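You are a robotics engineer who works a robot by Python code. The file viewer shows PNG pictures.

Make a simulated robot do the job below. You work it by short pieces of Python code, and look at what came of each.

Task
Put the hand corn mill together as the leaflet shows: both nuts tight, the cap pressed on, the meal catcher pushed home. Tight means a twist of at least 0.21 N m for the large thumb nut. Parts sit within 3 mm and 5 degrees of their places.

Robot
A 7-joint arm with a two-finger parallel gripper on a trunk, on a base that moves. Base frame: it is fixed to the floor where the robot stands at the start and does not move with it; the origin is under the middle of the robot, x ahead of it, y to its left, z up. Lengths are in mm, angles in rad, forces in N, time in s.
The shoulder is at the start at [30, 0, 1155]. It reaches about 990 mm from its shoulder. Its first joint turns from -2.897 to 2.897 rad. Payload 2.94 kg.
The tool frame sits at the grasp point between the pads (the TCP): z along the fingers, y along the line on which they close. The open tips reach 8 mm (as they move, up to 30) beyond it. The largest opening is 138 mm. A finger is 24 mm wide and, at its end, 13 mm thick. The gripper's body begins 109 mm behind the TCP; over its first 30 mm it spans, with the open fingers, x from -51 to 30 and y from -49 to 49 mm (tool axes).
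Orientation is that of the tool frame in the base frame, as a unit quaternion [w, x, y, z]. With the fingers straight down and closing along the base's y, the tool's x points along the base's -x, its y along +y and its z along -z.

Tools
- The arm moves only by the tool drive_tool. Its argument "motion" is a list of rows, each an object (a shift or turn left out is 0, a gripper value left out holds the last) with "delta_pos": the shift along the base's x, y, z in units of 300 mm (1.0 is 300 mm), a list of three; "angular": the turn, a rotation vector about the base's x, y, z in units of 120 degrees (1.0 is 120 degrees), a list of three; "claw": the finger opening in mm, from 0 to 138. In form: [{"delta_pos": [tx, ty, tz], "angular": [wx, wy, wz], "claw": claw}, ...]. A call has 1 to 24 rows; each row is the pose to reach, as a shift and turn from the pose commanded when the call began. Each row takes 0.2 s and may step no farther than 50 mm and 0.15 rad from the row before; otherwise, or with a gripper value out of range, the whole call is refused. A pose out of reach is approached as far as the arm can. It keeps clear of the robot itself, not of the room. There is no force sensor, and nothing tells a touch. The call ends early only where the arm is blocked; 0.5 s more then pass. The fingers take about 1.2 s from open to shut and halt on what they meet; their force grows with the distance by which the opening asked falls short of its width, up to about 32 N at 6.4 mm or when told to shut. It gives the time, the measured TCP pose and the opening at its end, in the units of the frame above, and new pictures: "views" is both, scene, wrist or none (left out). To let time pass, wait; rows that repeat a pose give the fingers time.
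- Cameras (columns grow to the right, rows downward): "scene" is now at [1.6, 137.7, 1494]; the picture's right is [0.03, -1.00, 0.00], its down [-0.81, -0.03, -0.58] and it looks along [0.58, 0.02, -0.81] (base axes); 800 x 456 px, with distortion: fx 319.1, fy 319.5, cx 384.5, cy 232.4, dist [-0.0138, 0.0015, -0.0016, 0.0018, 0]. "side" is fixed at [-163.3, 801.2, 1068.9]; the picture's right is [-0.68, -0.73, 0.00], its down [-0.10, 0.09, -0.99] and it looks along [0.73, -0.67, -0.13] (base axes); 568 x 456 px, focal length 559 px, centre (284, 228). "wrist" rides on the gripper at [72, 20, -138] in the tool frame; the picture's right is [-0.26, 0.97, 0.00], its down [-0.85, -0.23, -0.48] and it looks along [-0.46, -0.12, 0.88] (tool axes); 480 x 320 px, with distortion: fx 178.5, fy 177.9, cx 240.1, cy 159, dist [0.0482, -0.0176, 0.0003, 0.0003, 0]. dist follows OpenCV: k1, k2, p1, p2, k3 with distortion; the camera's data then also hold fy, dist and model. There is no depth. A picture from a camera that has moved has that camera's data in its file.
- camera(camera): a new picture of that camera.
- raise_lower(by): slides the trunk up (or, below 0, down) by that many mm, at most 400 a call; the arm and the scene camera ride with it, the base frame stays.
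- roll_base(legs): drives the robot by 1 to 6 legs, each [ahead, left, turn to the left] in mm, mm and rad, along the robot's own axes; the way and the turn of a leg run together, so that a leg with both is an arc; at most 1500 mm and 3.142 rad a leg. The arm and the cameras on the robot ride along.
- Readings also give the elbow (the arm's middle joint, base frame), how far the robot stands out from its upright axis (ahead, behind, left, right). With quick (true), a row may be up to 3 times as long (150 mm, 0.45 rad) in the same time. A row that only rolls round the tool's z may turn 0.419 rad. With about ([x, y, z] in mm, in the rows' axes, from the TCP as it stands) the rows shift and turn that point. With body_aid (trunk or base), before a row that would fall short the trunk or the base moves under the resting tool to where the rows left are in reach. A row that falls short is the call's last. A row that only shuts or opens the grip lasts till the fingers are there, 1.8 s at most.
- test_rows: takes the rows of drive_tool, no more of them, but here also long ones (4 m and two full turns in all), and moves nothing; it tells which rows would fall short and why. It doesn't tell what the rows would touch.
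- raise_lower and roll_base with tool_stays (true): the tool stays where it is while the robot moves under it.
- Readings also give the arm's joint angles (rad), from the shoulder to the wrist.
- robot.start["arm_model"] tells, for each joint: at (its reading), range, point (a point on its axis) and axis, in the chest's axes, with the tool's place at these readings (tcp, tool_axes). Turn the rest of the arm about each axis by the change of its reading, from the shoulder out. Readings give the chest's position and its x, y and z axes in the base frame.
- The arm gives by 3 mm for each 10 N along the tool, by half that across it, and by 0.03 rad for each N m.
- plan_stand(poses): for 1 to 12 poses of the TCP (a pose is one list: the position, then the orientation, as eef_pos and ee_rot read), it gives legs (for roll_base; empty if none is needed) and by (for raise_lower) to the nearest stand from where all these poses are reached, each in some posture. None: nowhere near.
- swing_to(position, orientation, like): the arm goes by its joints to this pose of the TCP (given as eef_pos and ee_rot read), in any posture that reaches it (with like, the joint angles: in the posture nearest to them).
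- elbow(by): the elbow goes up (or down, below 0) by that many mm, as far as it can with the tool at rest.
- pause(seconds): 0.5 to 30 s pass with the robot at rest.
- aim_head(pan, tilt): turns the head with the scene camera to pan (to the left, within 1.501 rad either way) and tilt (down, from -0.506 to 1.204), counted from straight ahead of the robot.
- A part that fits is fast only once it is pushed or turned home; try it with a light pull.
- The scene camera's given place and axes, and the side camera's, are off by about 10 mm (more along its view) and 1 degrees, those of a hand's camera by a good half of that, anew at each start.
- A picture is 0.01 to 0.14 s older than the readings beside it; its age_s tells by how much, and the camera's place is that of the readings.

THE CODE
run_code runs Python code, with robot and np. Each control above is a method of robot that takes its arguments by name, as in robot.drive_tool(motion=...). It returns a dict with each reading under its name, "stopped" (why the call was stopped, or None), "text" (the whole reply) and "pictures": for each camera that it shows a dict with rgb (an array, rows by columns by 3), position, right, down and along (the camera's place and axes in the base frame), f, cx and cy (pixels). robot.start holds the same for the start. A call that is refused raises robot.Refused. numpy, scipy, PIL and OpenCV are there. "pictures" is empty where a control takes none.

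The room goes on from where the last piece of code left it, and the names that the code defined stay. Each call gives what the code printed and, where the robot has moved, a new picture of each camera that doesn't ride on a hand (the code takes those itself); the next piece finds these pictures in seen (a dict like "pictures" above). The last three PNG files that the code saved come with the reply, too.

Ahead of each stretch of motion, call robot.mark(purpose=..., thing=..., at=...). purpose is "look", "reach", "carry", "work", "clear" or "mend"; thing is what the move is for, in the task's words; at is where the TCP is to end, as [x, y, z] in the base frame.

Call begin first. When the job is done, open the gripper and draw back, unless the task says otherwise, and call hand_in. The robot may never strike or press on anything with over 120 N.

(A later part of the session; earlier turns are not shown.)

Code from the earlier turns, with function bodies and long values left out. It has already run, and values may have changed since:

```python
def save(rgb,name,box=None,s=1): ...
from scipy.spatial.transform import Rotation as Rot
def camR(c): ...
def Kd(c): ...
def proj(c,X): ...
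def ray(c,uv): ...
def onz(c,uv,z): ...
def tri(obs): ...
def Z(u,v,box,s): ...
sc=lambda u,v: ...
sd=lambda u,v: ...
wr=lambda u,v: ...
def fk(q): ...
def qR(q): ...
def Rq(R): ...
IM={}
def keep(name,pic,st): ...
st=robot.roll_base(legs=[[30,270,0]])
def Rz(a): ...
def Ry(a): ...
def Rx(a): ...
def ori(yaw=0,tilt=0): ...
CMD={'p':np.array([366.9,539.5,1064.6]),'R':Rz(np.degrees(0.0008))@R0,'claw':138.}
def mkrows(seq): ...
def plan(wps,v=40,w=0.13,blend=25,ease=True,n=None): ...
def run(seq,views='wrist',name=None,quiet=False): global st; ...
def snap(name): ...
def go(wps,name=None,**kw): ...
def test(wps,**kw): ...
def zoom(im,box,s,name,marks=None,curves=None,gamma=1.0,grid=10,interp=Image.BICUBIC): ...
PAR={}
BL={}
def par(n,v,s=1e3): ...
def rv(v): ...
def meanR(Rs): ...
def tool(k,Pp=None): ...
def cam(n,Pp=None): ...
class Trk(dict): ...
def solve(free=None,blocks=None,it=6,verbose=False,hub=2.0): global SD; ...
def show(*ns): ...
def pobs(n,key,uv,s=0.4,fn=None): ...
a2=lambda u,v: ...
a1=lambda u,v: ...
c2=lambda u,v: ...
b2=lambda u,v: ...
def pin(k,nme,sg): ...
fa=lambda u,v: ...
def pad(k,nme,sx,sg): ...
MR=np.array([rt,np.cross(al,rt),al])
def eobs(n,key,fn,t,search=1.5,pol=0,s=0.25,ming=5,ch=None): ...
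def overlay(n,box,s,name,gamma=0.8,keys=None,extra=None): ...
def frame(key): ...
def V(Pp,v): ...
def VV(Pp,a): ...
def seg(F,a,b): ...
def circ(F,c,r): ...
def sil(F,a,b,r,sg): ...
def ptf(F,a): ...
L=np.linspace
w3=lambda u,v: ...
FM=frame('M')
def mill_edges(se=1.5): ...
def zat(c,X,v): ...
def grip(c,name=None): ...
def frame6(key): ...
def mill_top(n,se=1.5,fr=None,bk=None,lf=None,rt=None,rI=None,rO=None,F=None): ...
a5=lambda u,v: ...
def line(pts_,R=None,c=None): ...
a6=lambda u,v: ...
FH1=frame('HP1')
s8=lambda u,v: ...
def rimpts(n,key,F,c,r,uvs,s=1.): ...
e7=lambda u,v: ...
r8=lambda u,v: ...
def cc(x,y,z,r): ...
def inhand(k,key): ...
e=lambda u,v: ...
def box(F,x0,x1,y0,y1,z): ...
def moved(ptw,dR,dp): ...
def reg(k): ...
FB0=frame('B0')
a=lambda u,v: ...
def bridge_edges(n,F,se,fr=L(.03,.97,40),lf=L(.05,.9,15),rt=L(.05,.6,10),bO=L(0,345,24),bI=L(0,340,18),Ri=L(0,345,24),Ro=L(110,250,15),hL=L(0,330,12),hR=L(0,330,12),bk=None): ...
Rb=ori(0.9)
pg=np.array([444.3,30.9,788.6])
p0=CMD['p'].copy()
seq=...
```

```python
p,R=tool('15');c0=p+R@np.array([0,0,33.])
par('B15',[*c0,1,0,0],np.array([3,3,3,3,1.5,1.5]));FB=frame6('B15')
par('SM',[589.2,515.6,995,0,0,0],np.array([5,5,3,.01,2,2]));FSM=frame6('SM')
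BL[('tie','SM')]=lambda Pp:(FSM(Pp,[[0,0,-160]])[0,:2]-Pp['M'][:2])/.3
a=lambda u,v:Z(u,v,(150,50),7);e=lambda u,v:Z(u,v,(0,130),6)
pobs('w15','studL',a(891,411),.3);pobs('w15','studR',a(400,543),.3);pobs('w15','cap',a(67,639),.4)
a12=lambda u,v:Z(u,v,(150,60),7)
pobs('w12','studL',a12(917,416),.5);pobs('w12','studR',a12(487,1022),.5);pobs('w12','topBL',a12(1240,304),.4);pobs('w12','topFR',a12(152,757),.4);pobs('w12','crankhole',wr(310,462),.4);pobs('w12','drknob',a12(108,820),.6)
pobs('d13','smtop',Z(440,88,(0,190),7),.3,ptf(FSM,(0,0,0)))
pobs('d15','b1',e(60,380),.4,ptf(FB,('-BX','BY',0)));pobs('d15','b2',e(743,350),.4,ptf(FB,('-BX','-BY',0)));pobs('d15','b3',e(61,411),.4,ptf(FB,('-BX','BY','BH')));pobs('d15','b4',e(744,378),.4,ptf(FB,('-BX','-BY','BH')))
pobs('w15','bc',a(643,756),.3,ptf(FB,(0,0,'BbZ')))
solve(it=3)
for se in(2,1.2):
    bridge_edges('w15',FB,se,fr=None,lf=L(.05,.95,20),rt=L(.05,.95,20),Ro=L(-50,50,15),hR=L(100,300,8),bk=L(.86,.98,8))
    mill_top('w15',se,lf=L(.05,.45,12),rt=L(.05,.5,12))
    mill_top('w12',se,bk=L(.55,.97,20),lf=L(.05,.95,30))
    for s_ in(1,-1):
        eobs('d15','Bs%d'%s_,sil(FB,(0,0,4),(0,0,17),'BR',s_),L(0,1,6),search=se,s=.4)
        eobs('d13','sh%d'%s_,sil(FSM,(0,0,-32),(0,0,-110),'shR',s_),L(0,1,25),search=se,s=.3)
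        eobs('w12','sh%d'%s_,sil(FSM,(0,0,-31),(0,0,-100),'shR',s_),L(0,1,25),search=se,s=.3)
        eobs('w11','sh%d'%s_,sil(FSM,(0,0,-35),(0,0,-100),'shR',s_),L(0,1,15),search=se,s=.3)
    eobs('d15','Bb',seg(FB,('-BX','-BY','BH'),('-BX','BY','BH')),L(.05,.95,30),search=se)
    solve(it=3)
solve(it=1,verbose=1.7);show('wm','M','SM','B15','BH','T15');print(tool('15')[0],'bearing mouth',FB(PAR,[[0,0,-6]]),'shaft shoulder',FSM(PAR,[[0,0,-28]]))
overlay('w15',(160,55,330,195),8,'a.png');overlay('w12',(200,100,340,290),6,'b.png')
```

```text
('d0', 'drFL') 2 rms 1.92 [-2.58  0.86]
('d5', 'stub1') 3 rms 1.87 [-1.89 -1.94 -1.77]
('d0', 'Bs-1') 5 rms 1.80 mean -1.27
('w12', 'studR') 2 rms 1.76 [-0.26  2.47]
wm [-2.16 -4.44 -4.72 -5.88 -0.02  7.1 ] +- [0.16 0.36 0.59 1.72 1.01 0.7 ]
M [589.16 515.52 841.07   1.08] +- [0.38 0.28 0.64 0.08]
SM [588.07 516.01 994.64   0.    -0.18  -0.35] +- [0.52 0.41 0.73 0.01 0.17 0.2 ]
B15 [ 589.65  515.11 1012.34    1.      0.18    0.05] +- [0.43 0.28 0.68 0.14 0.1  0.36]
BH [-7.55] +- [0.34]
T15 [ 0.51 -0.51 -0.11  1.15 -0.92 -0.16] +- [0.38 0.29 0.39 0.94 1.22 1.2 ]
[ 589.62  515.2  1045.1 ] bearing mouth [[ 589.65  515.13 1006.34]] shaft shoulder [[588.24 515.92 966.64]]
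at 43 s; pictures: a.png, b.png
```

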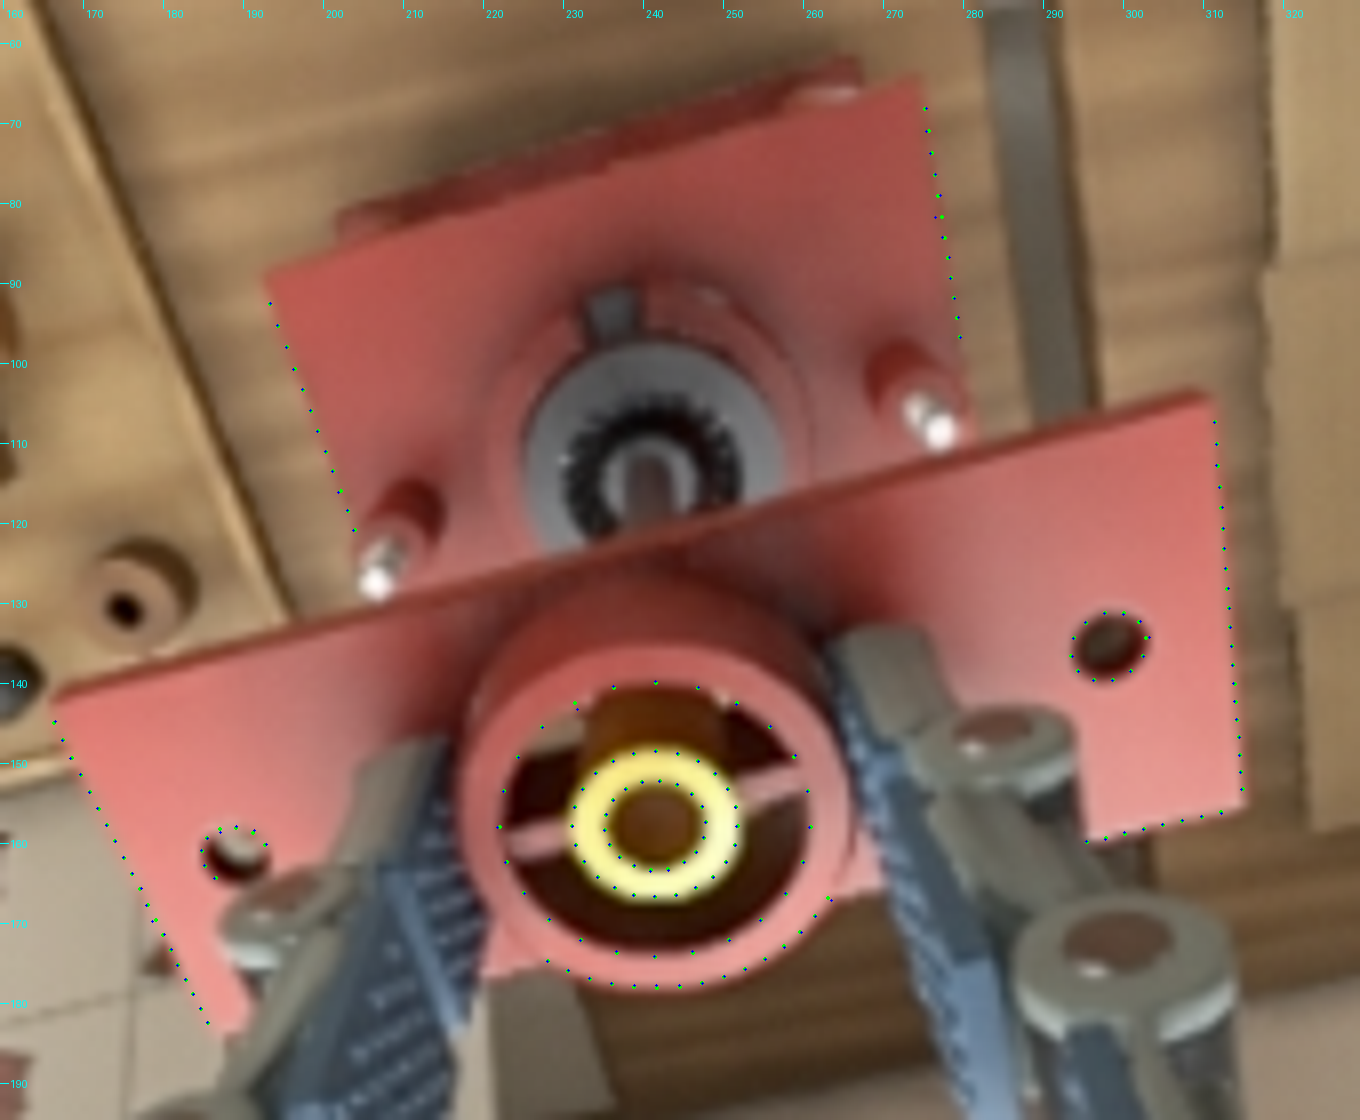

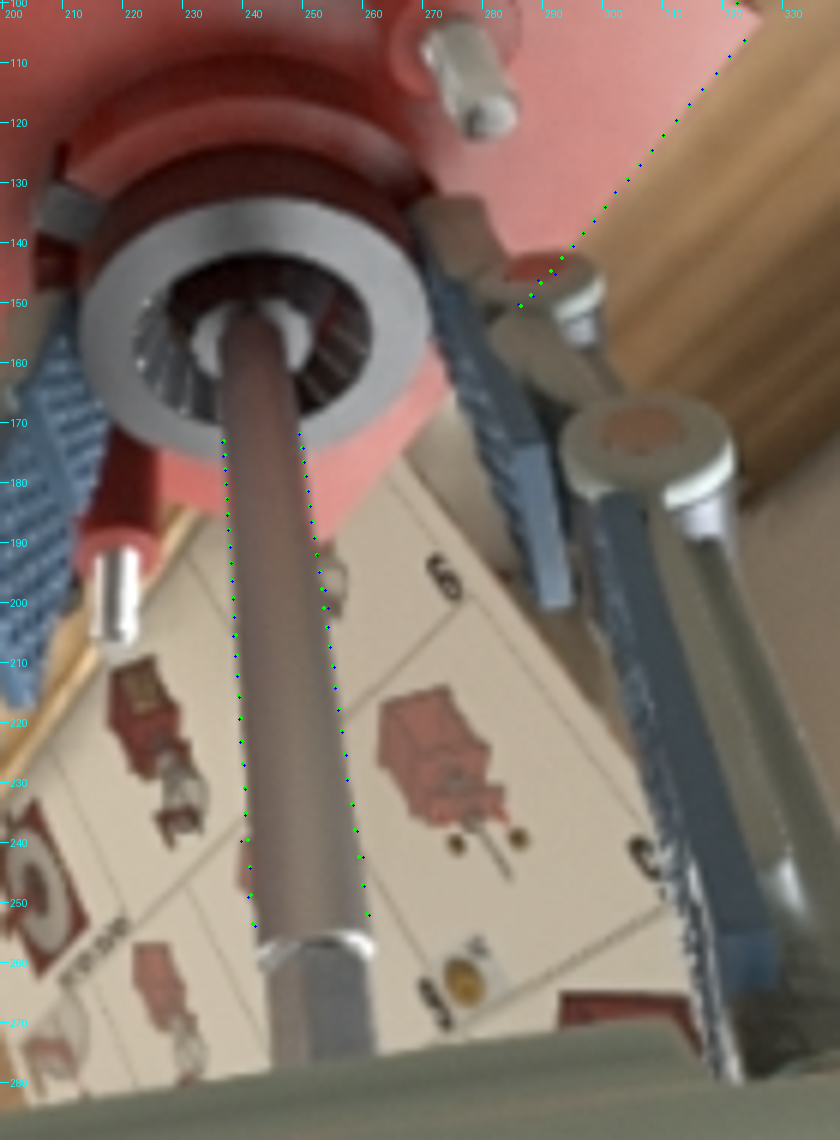

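```python
x,y=CMD['p'][0]-.9,CMD['p'][1]+.6
run(line([(x,y,1046-d) for d in(5,12,18,22,26,30)]),name='16');reg('16');print(*IM['w16']['diag'])
zoom('w16',(190,110,300,200),10,'a.png',gamma=0.8)
zoom('d16',(0,160,140,260),8,'b.png',gamma=0.7)
```

```text
t 44.5 cmd [ 588.7  516.4 1016. ] err [-0.  -0.6  0.7] rot(mrad) [ 0.02 -2.   -5.2 ] grip 48.9 q [-0.663, 0.707, -0.356, 1.347, 0.255, 1.127, 0.264] chestz 1153.6 stopped None
[-0.  -0.6  0.7] [-0.26 -0.49 -0.56] [ 0.02 -2.   -5.2 ] [ 2.05 -0.7  -8.14]
at 45 s; pictures: scene, side, a.png, b.png
```

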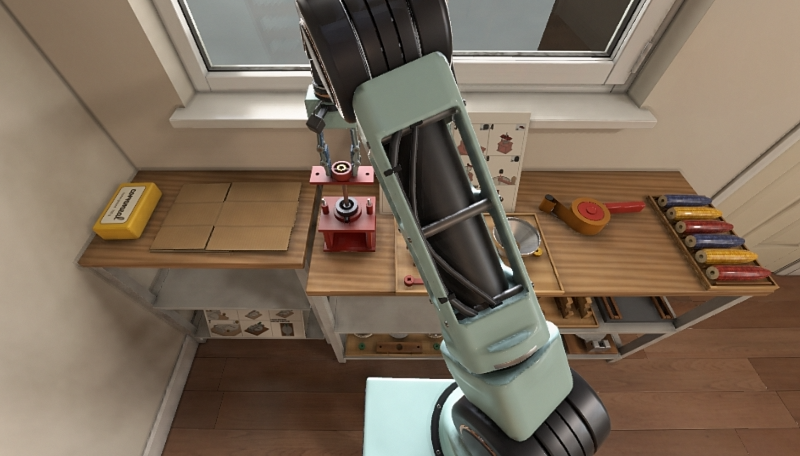

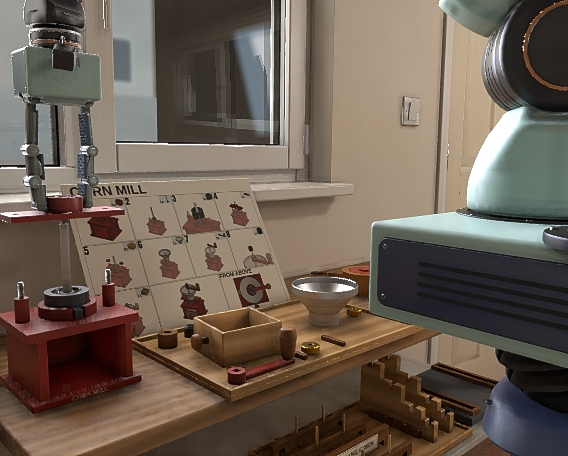

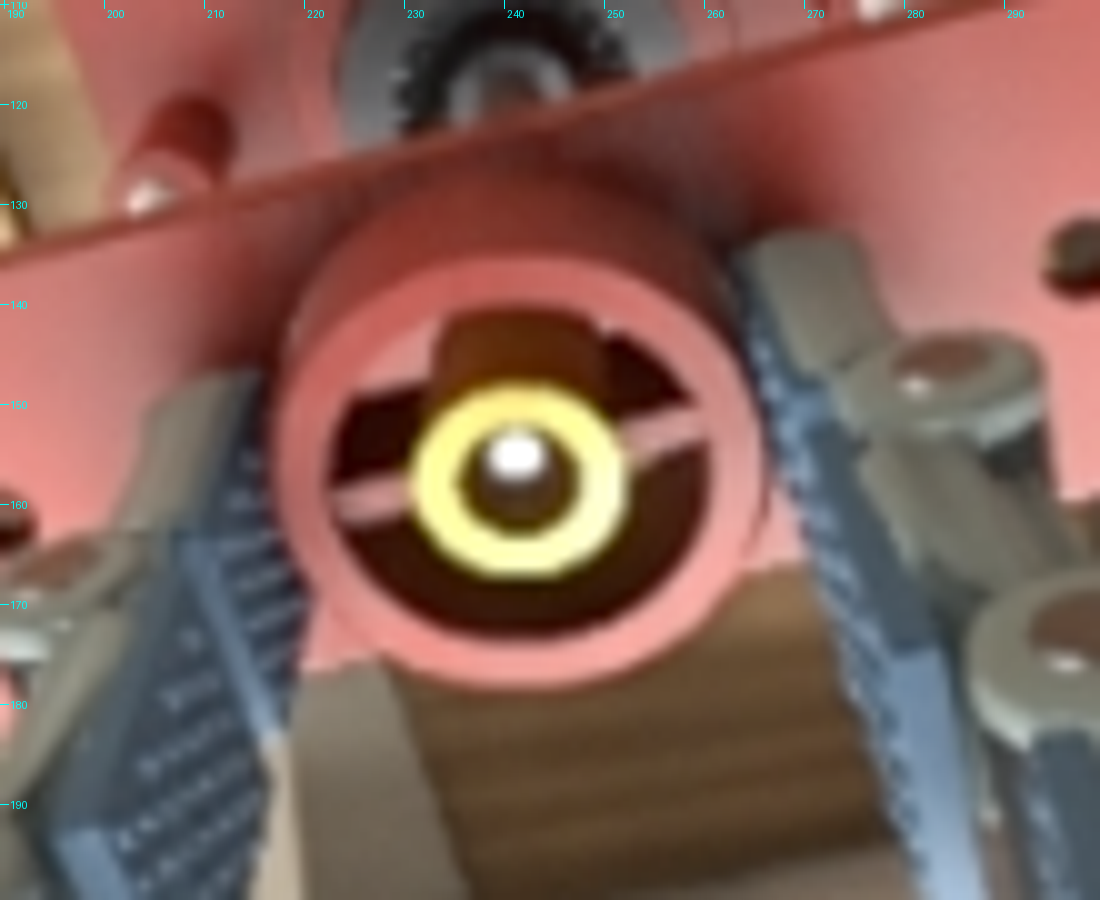

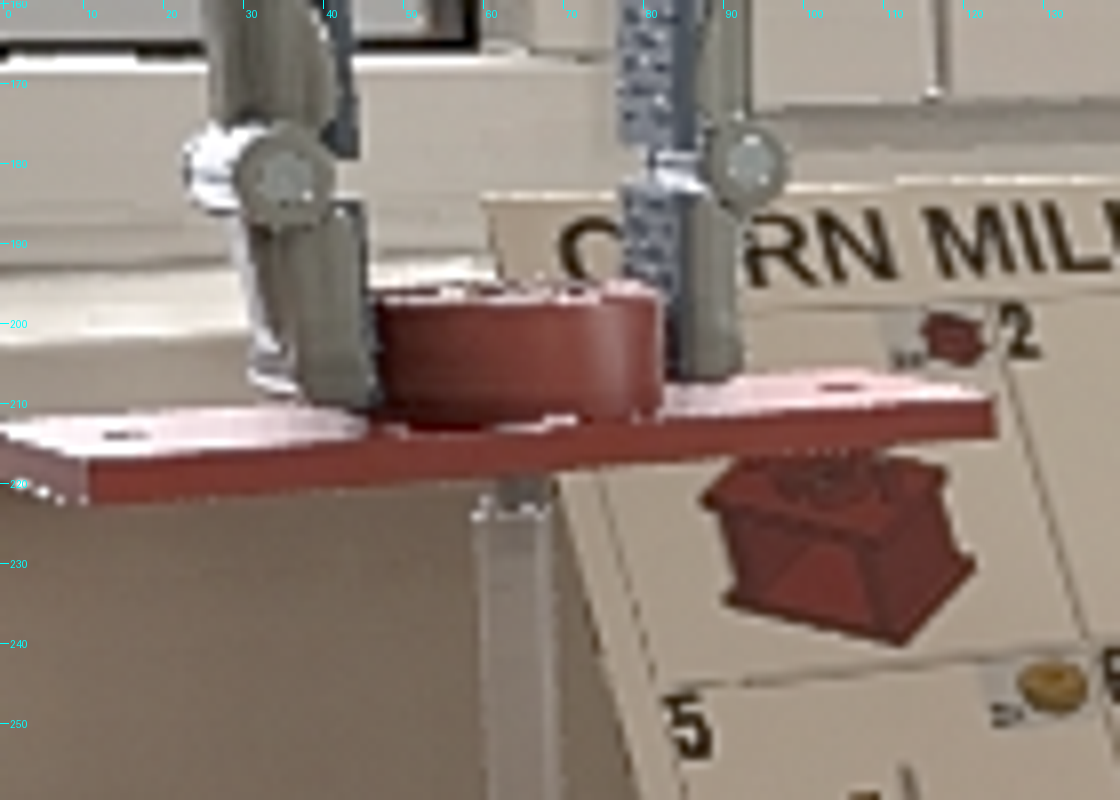

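```python
x,y=588.9,516.4
run(line([(x,y,1046-d) for d in(34,38,42,47)]),views='none')
if st['eef_pos'][2]-CMD['p'][2]<2.5:
    run(line([(589.3,516.2,1046-d) for d in(56,70,85,98,106)]),name='17');reg('17');print(*IM['w17']['diag'])
    zoom('w17',(150,60,340,220),7,'a.png',gamma=0.8)
    zoom('d17',(0,190,140,335),8,'b.png',gamma=0.7)
```

```text
t 45.8 cmd [588.9 516.4 999. ] err [ 0.3 -0.9  0.5] rot(mrad) [ 0.02 -2.   -5.2 ] grip 48.9 q [-0.658, 0.728, -0.349, 1.365, 0.26, 1.091, 0.258] chestz 1153.6 stopped None
t 47.1 cmd [589.3 516.2 940. ] err [ 0.4 -0.7 -0.4] rot(mrad) [-1.98 -2.02 -5.2 ] grip 48.9 q [-0.644, 0.805, -0.321, 1.407, 0.279, 0.972, 0.243] chestz 1155.2 stopped None
[ 0.4 -0.7 -0.4] [ 0.25 -0.56 -2.62] [-1.98 -2.02 -5.2 ] [ 2.28 -0.42 -5.57]
at 47 s; pictures: scene, side, a.png, b.png
```

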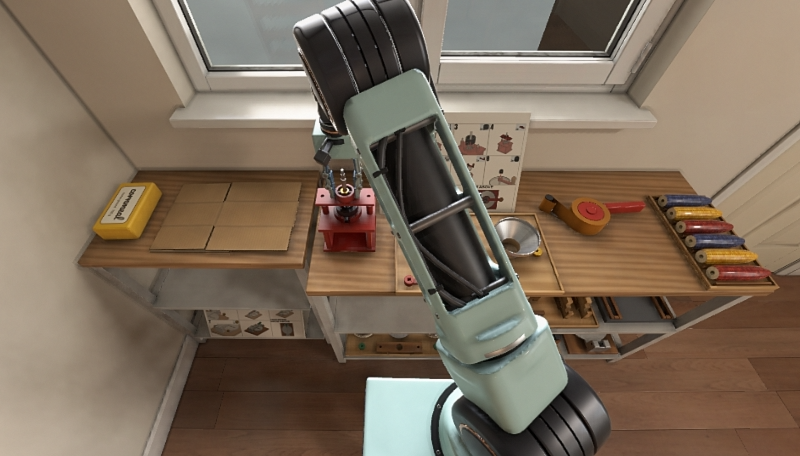

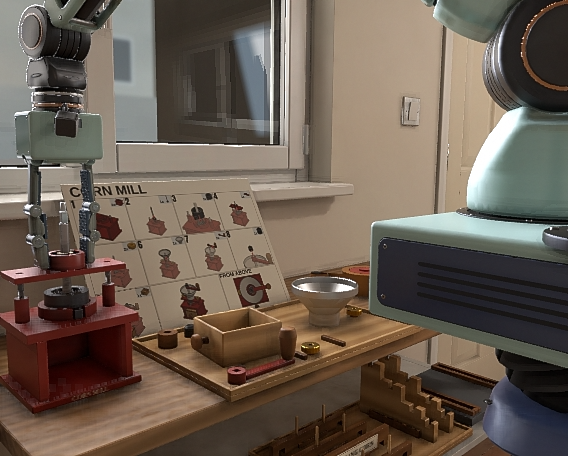

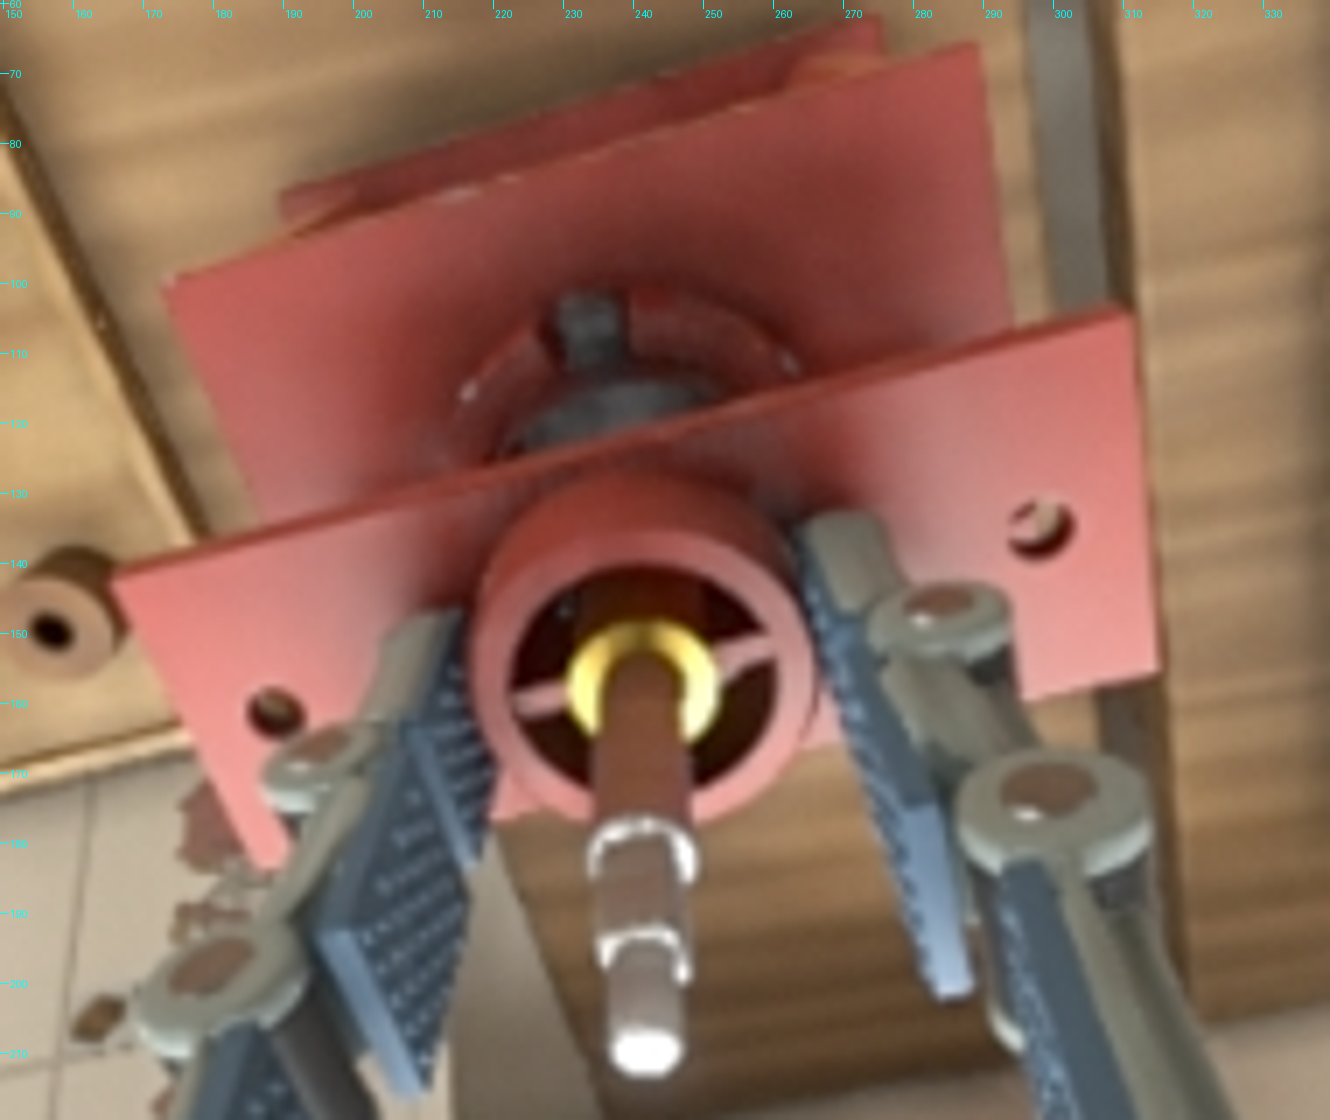

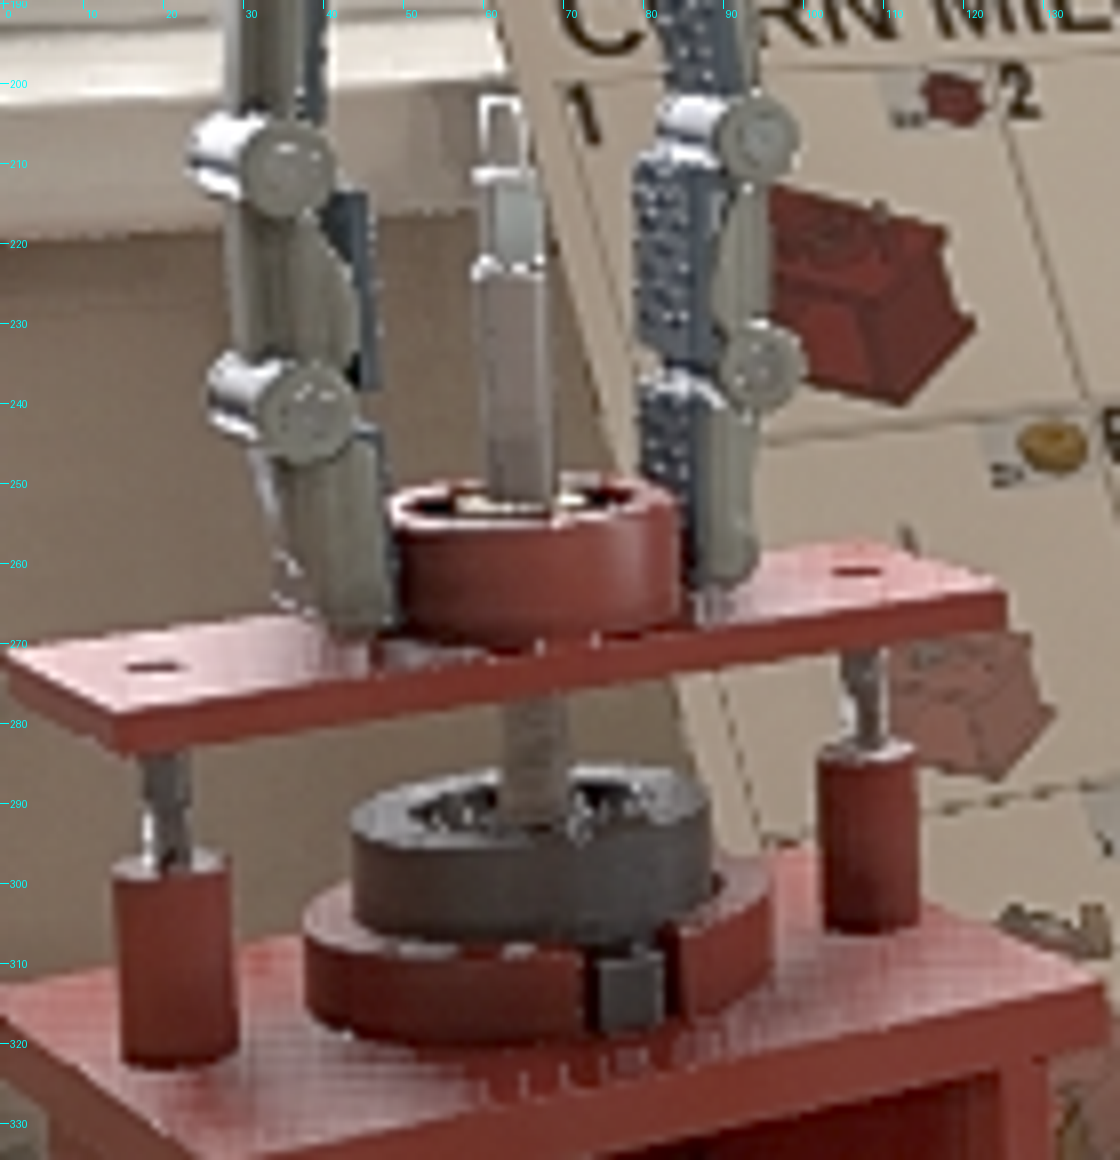

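```python
p,R=tool('17');c0=p+R@np.array([0,0,33.])
par('B17',[*c0,1,0,0],np.array([3,3,3,3,.5,.5]));FB=frame6('B17')
a=lambda u,v:Z(u,v,(150,60),7);e=lambda u,v:Z(u,v,(0,190),8)
pobs('d17','b1',e(152,666),.25,ptf(FB,(0,'pY',0)));pobs('d17','b2',e(857,571),.25,ptf(FB,(0,'-pY',0)))
pobs('w17','topFL',a(980,45),.4);pobs('w17','topFR',a(162,291),.4)
solve(it=3)
for se in(2,1.2):
    bridge_edges('w17',FB,se,fr=None,lf=L(.05,.95,20),rt=L(.05,.95,20),Ro=None,Ri=L(60,300,20),bO=L(80,290,16),bI=None,hR=L(100,300,8),bk=L(.86,.98,8))
    mill_top('w17',se,lf=L(.05,.45,12),rt=L(.05,.45,12))
    for s_ in(1,-1): eobs('d17','Bs%d'%s_,sil(FB,(0,0,4),(0,0,17),'BR',s_),L(0,1,6),search=se,s=.4)
    eobs('d17','Bb',seg(FB,('-BX','-BY',0),('-BX','BY',0)),L(.05,.95,30),search=se)
    solve(it=3)
solve(it=1,verbose=1.8);show('M','B17','T17');print(tool('17')[0],FB(PAR,[[0,60,-7],[0,-60,-7]]),FM(PAR,[[0,60,53],[0,-60,53]]))
```

```text
('d0', 'drFL') 2 rms 1.91 [-2.56  0.86]
('d5', 'stub1') 3 rms 1.87 [-1.9  -1.95 -1.77]
('d17', 'b1') 2 rms 2.86 [ 4.01 -0.49]
('d17', 'Bs-1') 3 rms 2.21 [ 2.94 -0.56  2.38]
M [589.32 515.46 840.96   1.1 ] +- [0.37 0.27 0.64 0.08]
B17 [588.55 515.39 906.15   0.95   0.16   0.05] +- [0.43 0.27 0.64 0.14 0.11 0.26]
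T17 [-0.92  0.    0.19  1.01 -0.12 -0.99] +- [0.36 0.27 0.3  1.12 1.26 1.23]
[588.67 515.64 938.95] [[587.55 575.4  899.33]
 [589.53 455.42 898.98]] [[588.17 575.45 893.96]
 [590.47 455.47 893.96]]
at 47 s; pictures: none, as the robot has not moved
```

```python
run(line([(589.7,516.1,z) for z in(936,933,930,927)],R=ori(1.25)),views='none')
if st['eef_pos'][2]-CMD['p'][2]<2.5:
    run(line([(589.6,516.1,z) for z in(922,917,913.5,910.5)]),name='18');reg('18');print(*IM['w18']['diag'])
    zoom('w18',(150,60,340,220),7,'a.png',gamma=0.8)
    zoom('d18',(0,190,140,335),8,'b.png',gamma=0.7)
```

```text
t 48.3 cmd [589.7 516.1 927. ] err [ 0.9  0.9 -0.6] rot(mrad) [0.   0.   0.18] grip 48.9 q [-0.639, 0.826, -0.312, 1.407, 0.283, 0.951, 0.234] chestz 1155.2 stopped None
t 49.2 cmd [589.6 516.1 910.5] err [ 0.5 -0.4  3.8] rot(mrad) [ 0.02 -2.   -1.82] grip 48.9 q [-0.634, 0.846, -0.307, 1.408, 0.286, 0.929, 0.232] chestz 1153.7 stopped None
[ 0.5 -0.4  3.8] [ 0.75 -0.15  2.25] [ 0.02 -2.   -1.82] [ 2.64  0.37 -3.51]
at 49 s; pictures: scene, side, a.png, b.png
```

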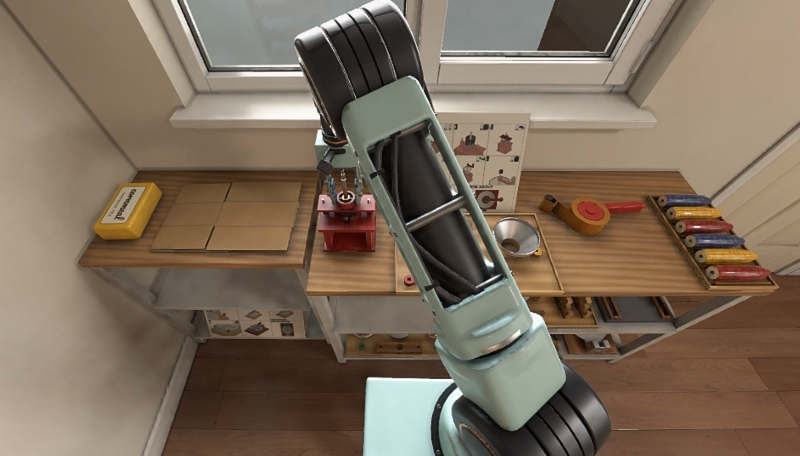

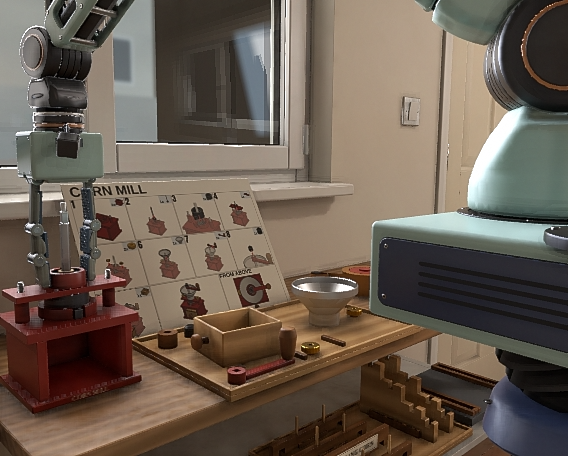

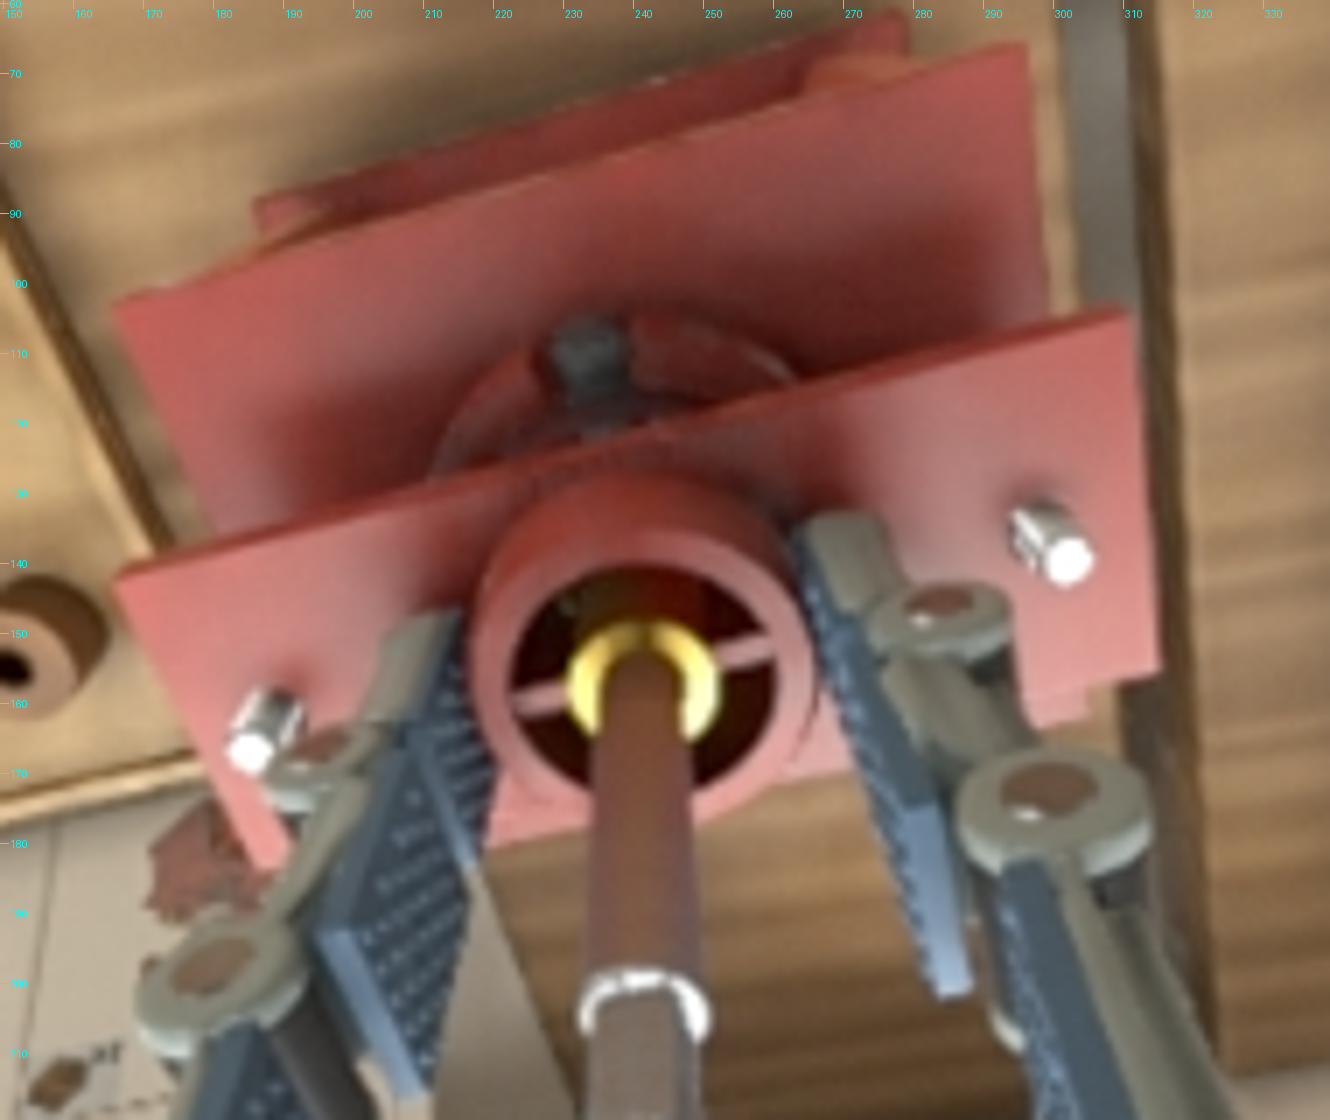

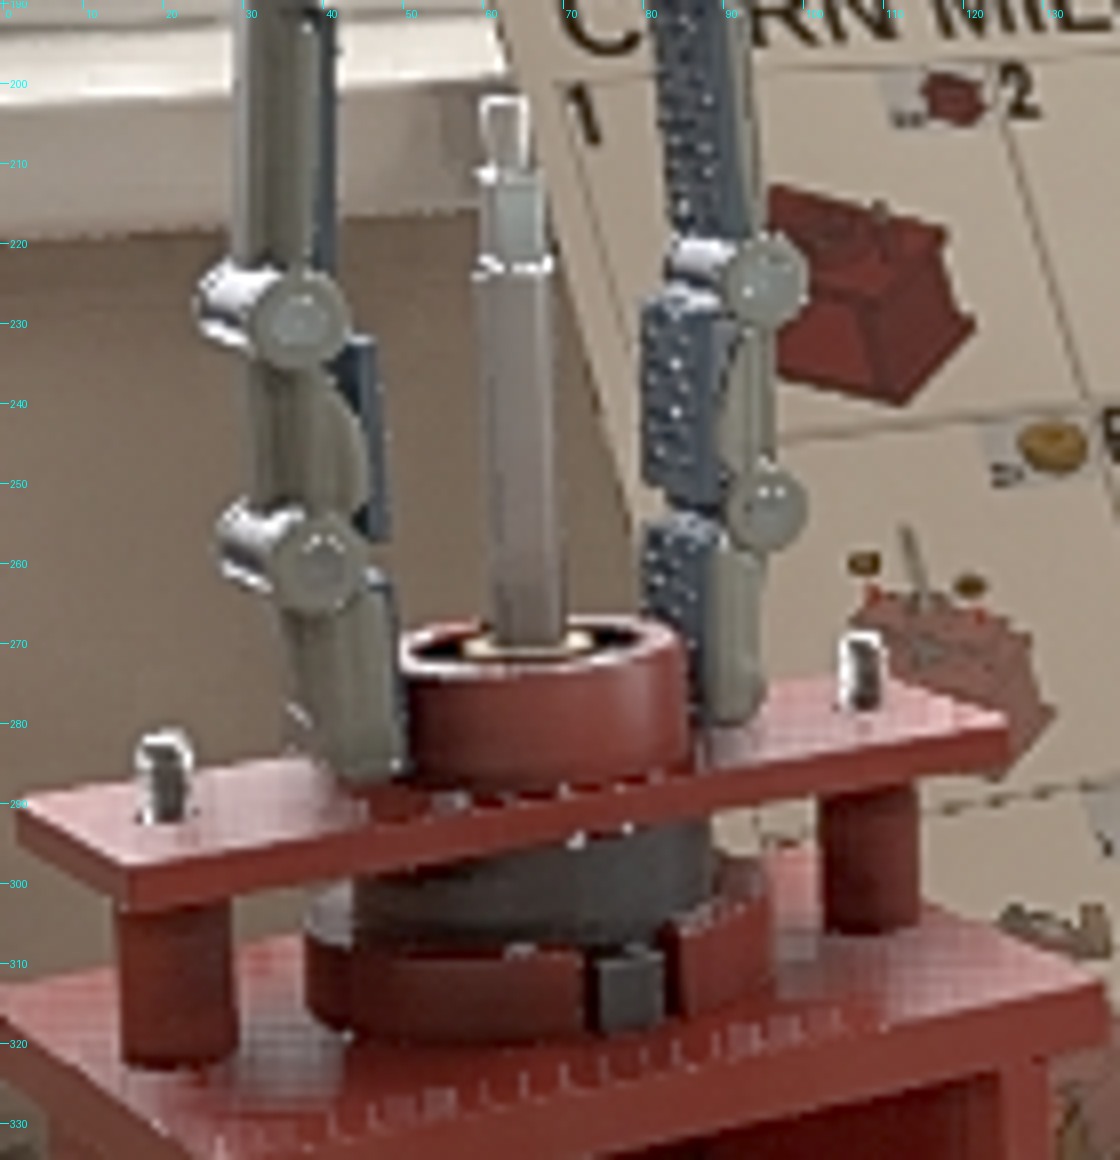

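```python
a=lambda u,v:Z(u,v,(150,60),7)
pobs('w18','studL',a(1068,560),.3);pobs('w18','studR',a(249,751),.3);pobs('w18','topFL',a(1028,44),.4);pobs('w18','topFR',a(113,311),.4)
mill_top('w18',1.5,lf=L(.05,.4,12),rt=L(.05,.45,12))
par('N1',[*PAR['nut1'],0],np.array([5,5,5,.01]));par('N2',[*PAR['nut2'][:2],761.5,0],np.array([5,5,5,.01]));FN1=frame('N1');FN2=frame('N2')
BL[('tie','n1')]=lambda Pp:(Pp['nut1']-Pp['N1'][:3])/.5
BL[('tie','n2')]=lambda Pp:np.r_[(Pp['nut2']-Pp['N2'][:3])/1.,(Pp['N1'][2]-Pp['N2'][2])/.3]
par('nR',16,2);par('nI',4,2)
solve(it=2)
for se in(2,1.2):
    eobs('w13','n2',circ(FN2,(0,0,0),'nR'),L(-100,100,20),search=se);eobs('w14','n2',circ(FN2,(0,0,0),'nR'),L(0,345,24),search=se)
    eobs('w14','n2i',circ(FN2,(0,0,0),'nI'),L(0,330,12),search=se)
    eobs('w13','n1',circ(FN1,(0,0,0),'nR'),L(0,170,20),search=se);eobs('w3','n1',circ(FN1,(0,0,0),'nR'),L(170,320,20),search=se);eobs('w0','n1',circ(FN1,(0,0,0),'nR'),L(-90,90,14),search=se)
    solve(it=3)
solve(it=1,verbose=1.9);show('N1','N2','nR','nI','M','knobtop','T18');print(tool('18')[0])
x,y,z=PAR['N1'][:3]
ex=[cc(x,y,z,16),cc(x,y,z-9,16),cc(x,y,z-14,11)]
overlay('d18',(270,320,350,370),16,'a.png',extra=ex);overlay('w13',(300,50,440,160),9,'b.png',extra=ex[:1])
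c=cam('w13')
zoom('w14',(195,190,250,240),16,'c.png')
```

```text
('d0', 'drFL') 2 rms 1.93 [-2.58  0.88]
('w12', 'studR') 2 rms 2.01 [-0.58  2.79]
('d17', 'b1') 2 rms 2.85 [ 3.99 -0.5 ]
('d17', 'Bs-1') 3 rms 2.21 [ 2.95 -0.55  2.39]
N1 [437.14 192.46 762.36  -0.  ] +- [0.41 0.35 0.75 0.01]
N2 [525.94 -15.68 762.24  -0.  ] +- [0.63 0.47 0.8  0.01]
nR [14.1] +- [0.12]
nI [4.38] +- [0.17]
M [589.33 515.52 840.95   1.08] +- [0.35 0.26 0.64 0.08]
knobtop [429.7  248.96 803.21] +- [0.95 0.77 1.11]
T18 [-0.35 -0.38  0.48 -0.61  0.27  0.33] +- [0.3  0.26 0.32 1.23 1.28 1.18]
[589.79 515.46 913.7 ]
at 49 s; pictures: a.png, b.png, c.png
```

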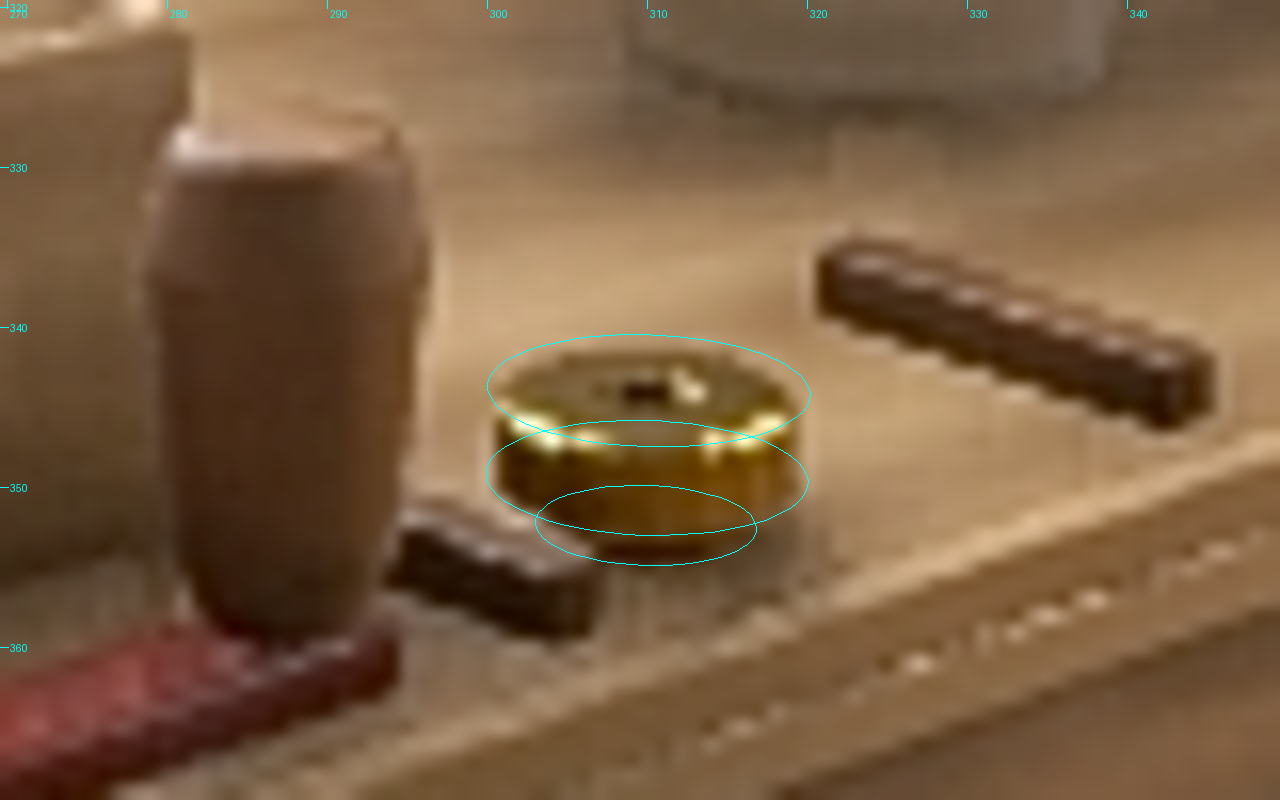

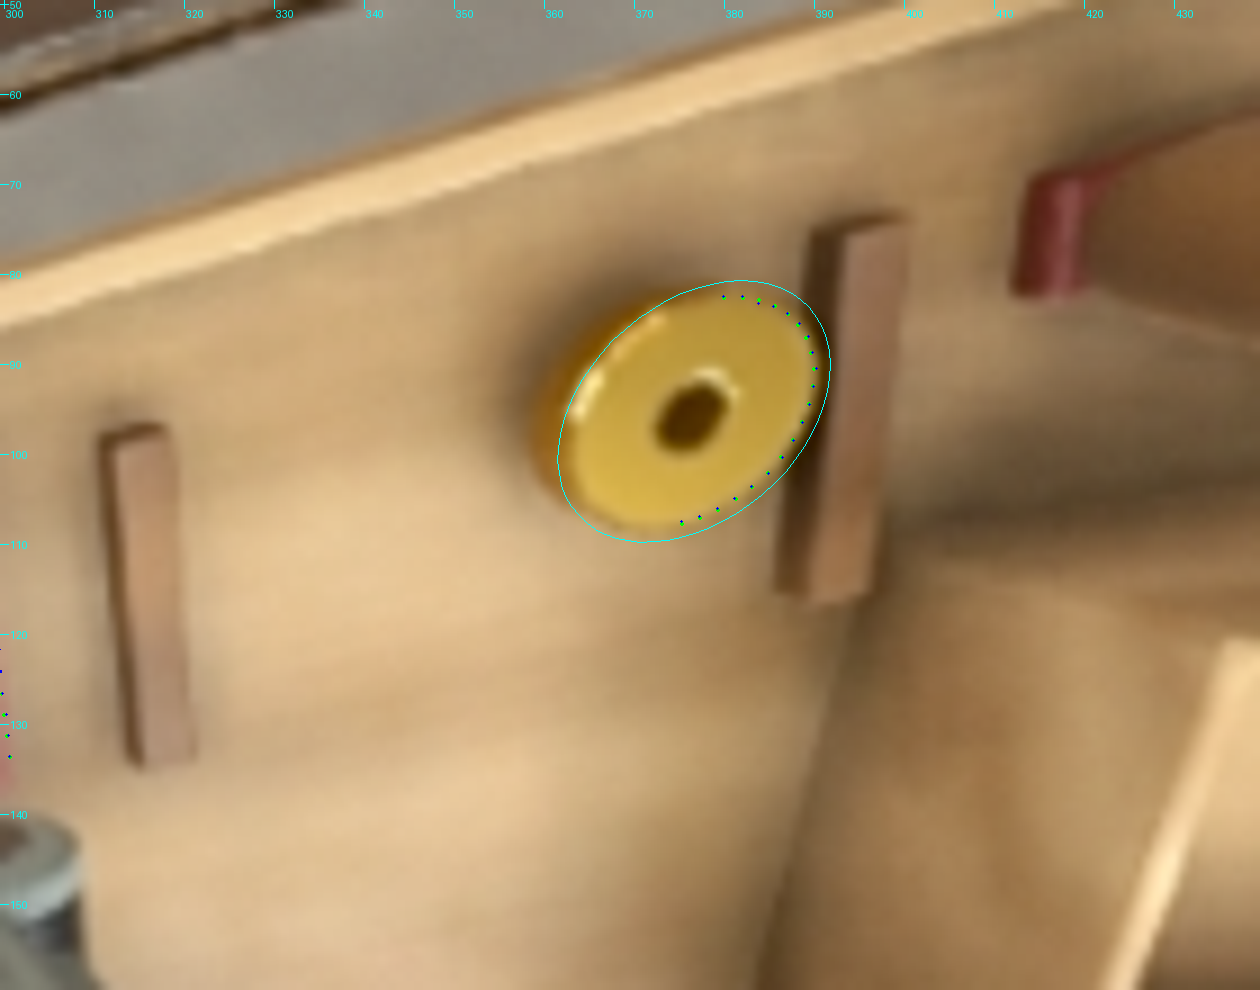

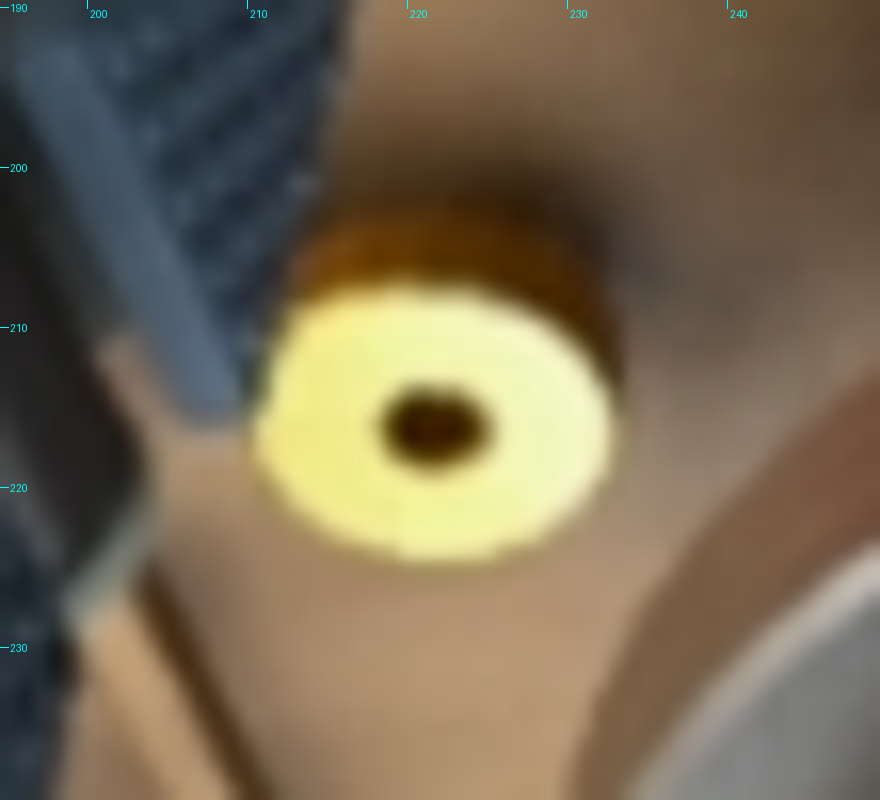

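```python
c=cam('w13');b=lambda u,v:Z(u,v,(300,50),9)
for nm_,uv in dict(rim1=b(300,242),rim2=b(560,163),rim3=b(900,60),rimo=b(560,122),bar1=b(842,232),bar2=b(812,600),bar3=b(905,215),barB=b(165,428)).items(): print(nm_,onz(c,uv,755),onz(c,uv,753))
print(PAR['trayFL'],PAR['trayFR'])
```

```text
rim1 [404.01 148.08 755.  ] [404.36 148.94 753.  ]
rim2 [403.42 178.86 755.  ] [403.77 179.99 753.  ]
rim3 [402.61 217.07 755.  ] [402.96 218.54 753.  ]
rimo [398.7  178.59 755.  ] [399.02 179.72 753.  ]
bar1 [420.97 212.95 755.  ] [421.48 214.38 753.  ]
bar2 [469.99 215.19 755.  ] [470.93 216.64 753.  ]
bar3 [420.97 220.16 755.  ] [421.47 221.65 753.  ]
barB [422.6  130.56 755.  ] [423.13 131.27 753.  ]
[393.8  381.54 755.44] [402.98 -58.56 753.26]
at 49 s; pictures: none, as the robot has not moved
```

```python
robot.mark(purpose='clear',thing='bridge plate',at=[589.5,515.8,1040])
run(line([(589.6,515.8,914)],c=54)+line([(589.5,515.8,916)],c=62)+line([(589,515.8,z) for z in(928,955,990)],c=62))
robot.mark(purpose='reach',thing='first thumb nut',at=[437.1,192.4,781.5])
wp=[([588,515,1065],None,60),([530,400,1040],ori(25),50),([440,196,905],ori(90),38),([437.5,192.4,806],None,38)]
test(wp)
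go(wp,name='19',blend=28);reg('19');print(*IM['w19']['diag'])
zoom('w19',(180,90,310,200),10,'a.png',gamma=0.8)
zoom('d19',(260,270,360,370),10,'b.png',gamma=0.7)
```

```text
t 51.2 cmd [589.  515.8 990. ] err [ 2.3 -1.  -0.8] rot(mrad) [ 0.02 -2.   -1.82] grip 61.8 q [-0.661, 0.747, -0.358, 1.367, 0.274, 1.075, 0.241] chestz 1153.7 stopped None
every row is in reach
t 55.3 cmd [437.5 192.4 806. ] err [ 0.1 -1.1 -0.9] rot(mrad) [ 1.41 -1.41  0.  ] grip 38.9 q [0.164, 0.709, -0.044, 2.169, 0.115, 0.267, -1.88] chestz 1154.4 stopped None
[ 0.1 -1.1 -0.9] [-0.6  -2.6  -2.57] [ 1.41 -1.41  0.  ] [0.34 1.53 0.24]
at 55 s; pictures: scene, side, a.png, b.png
```

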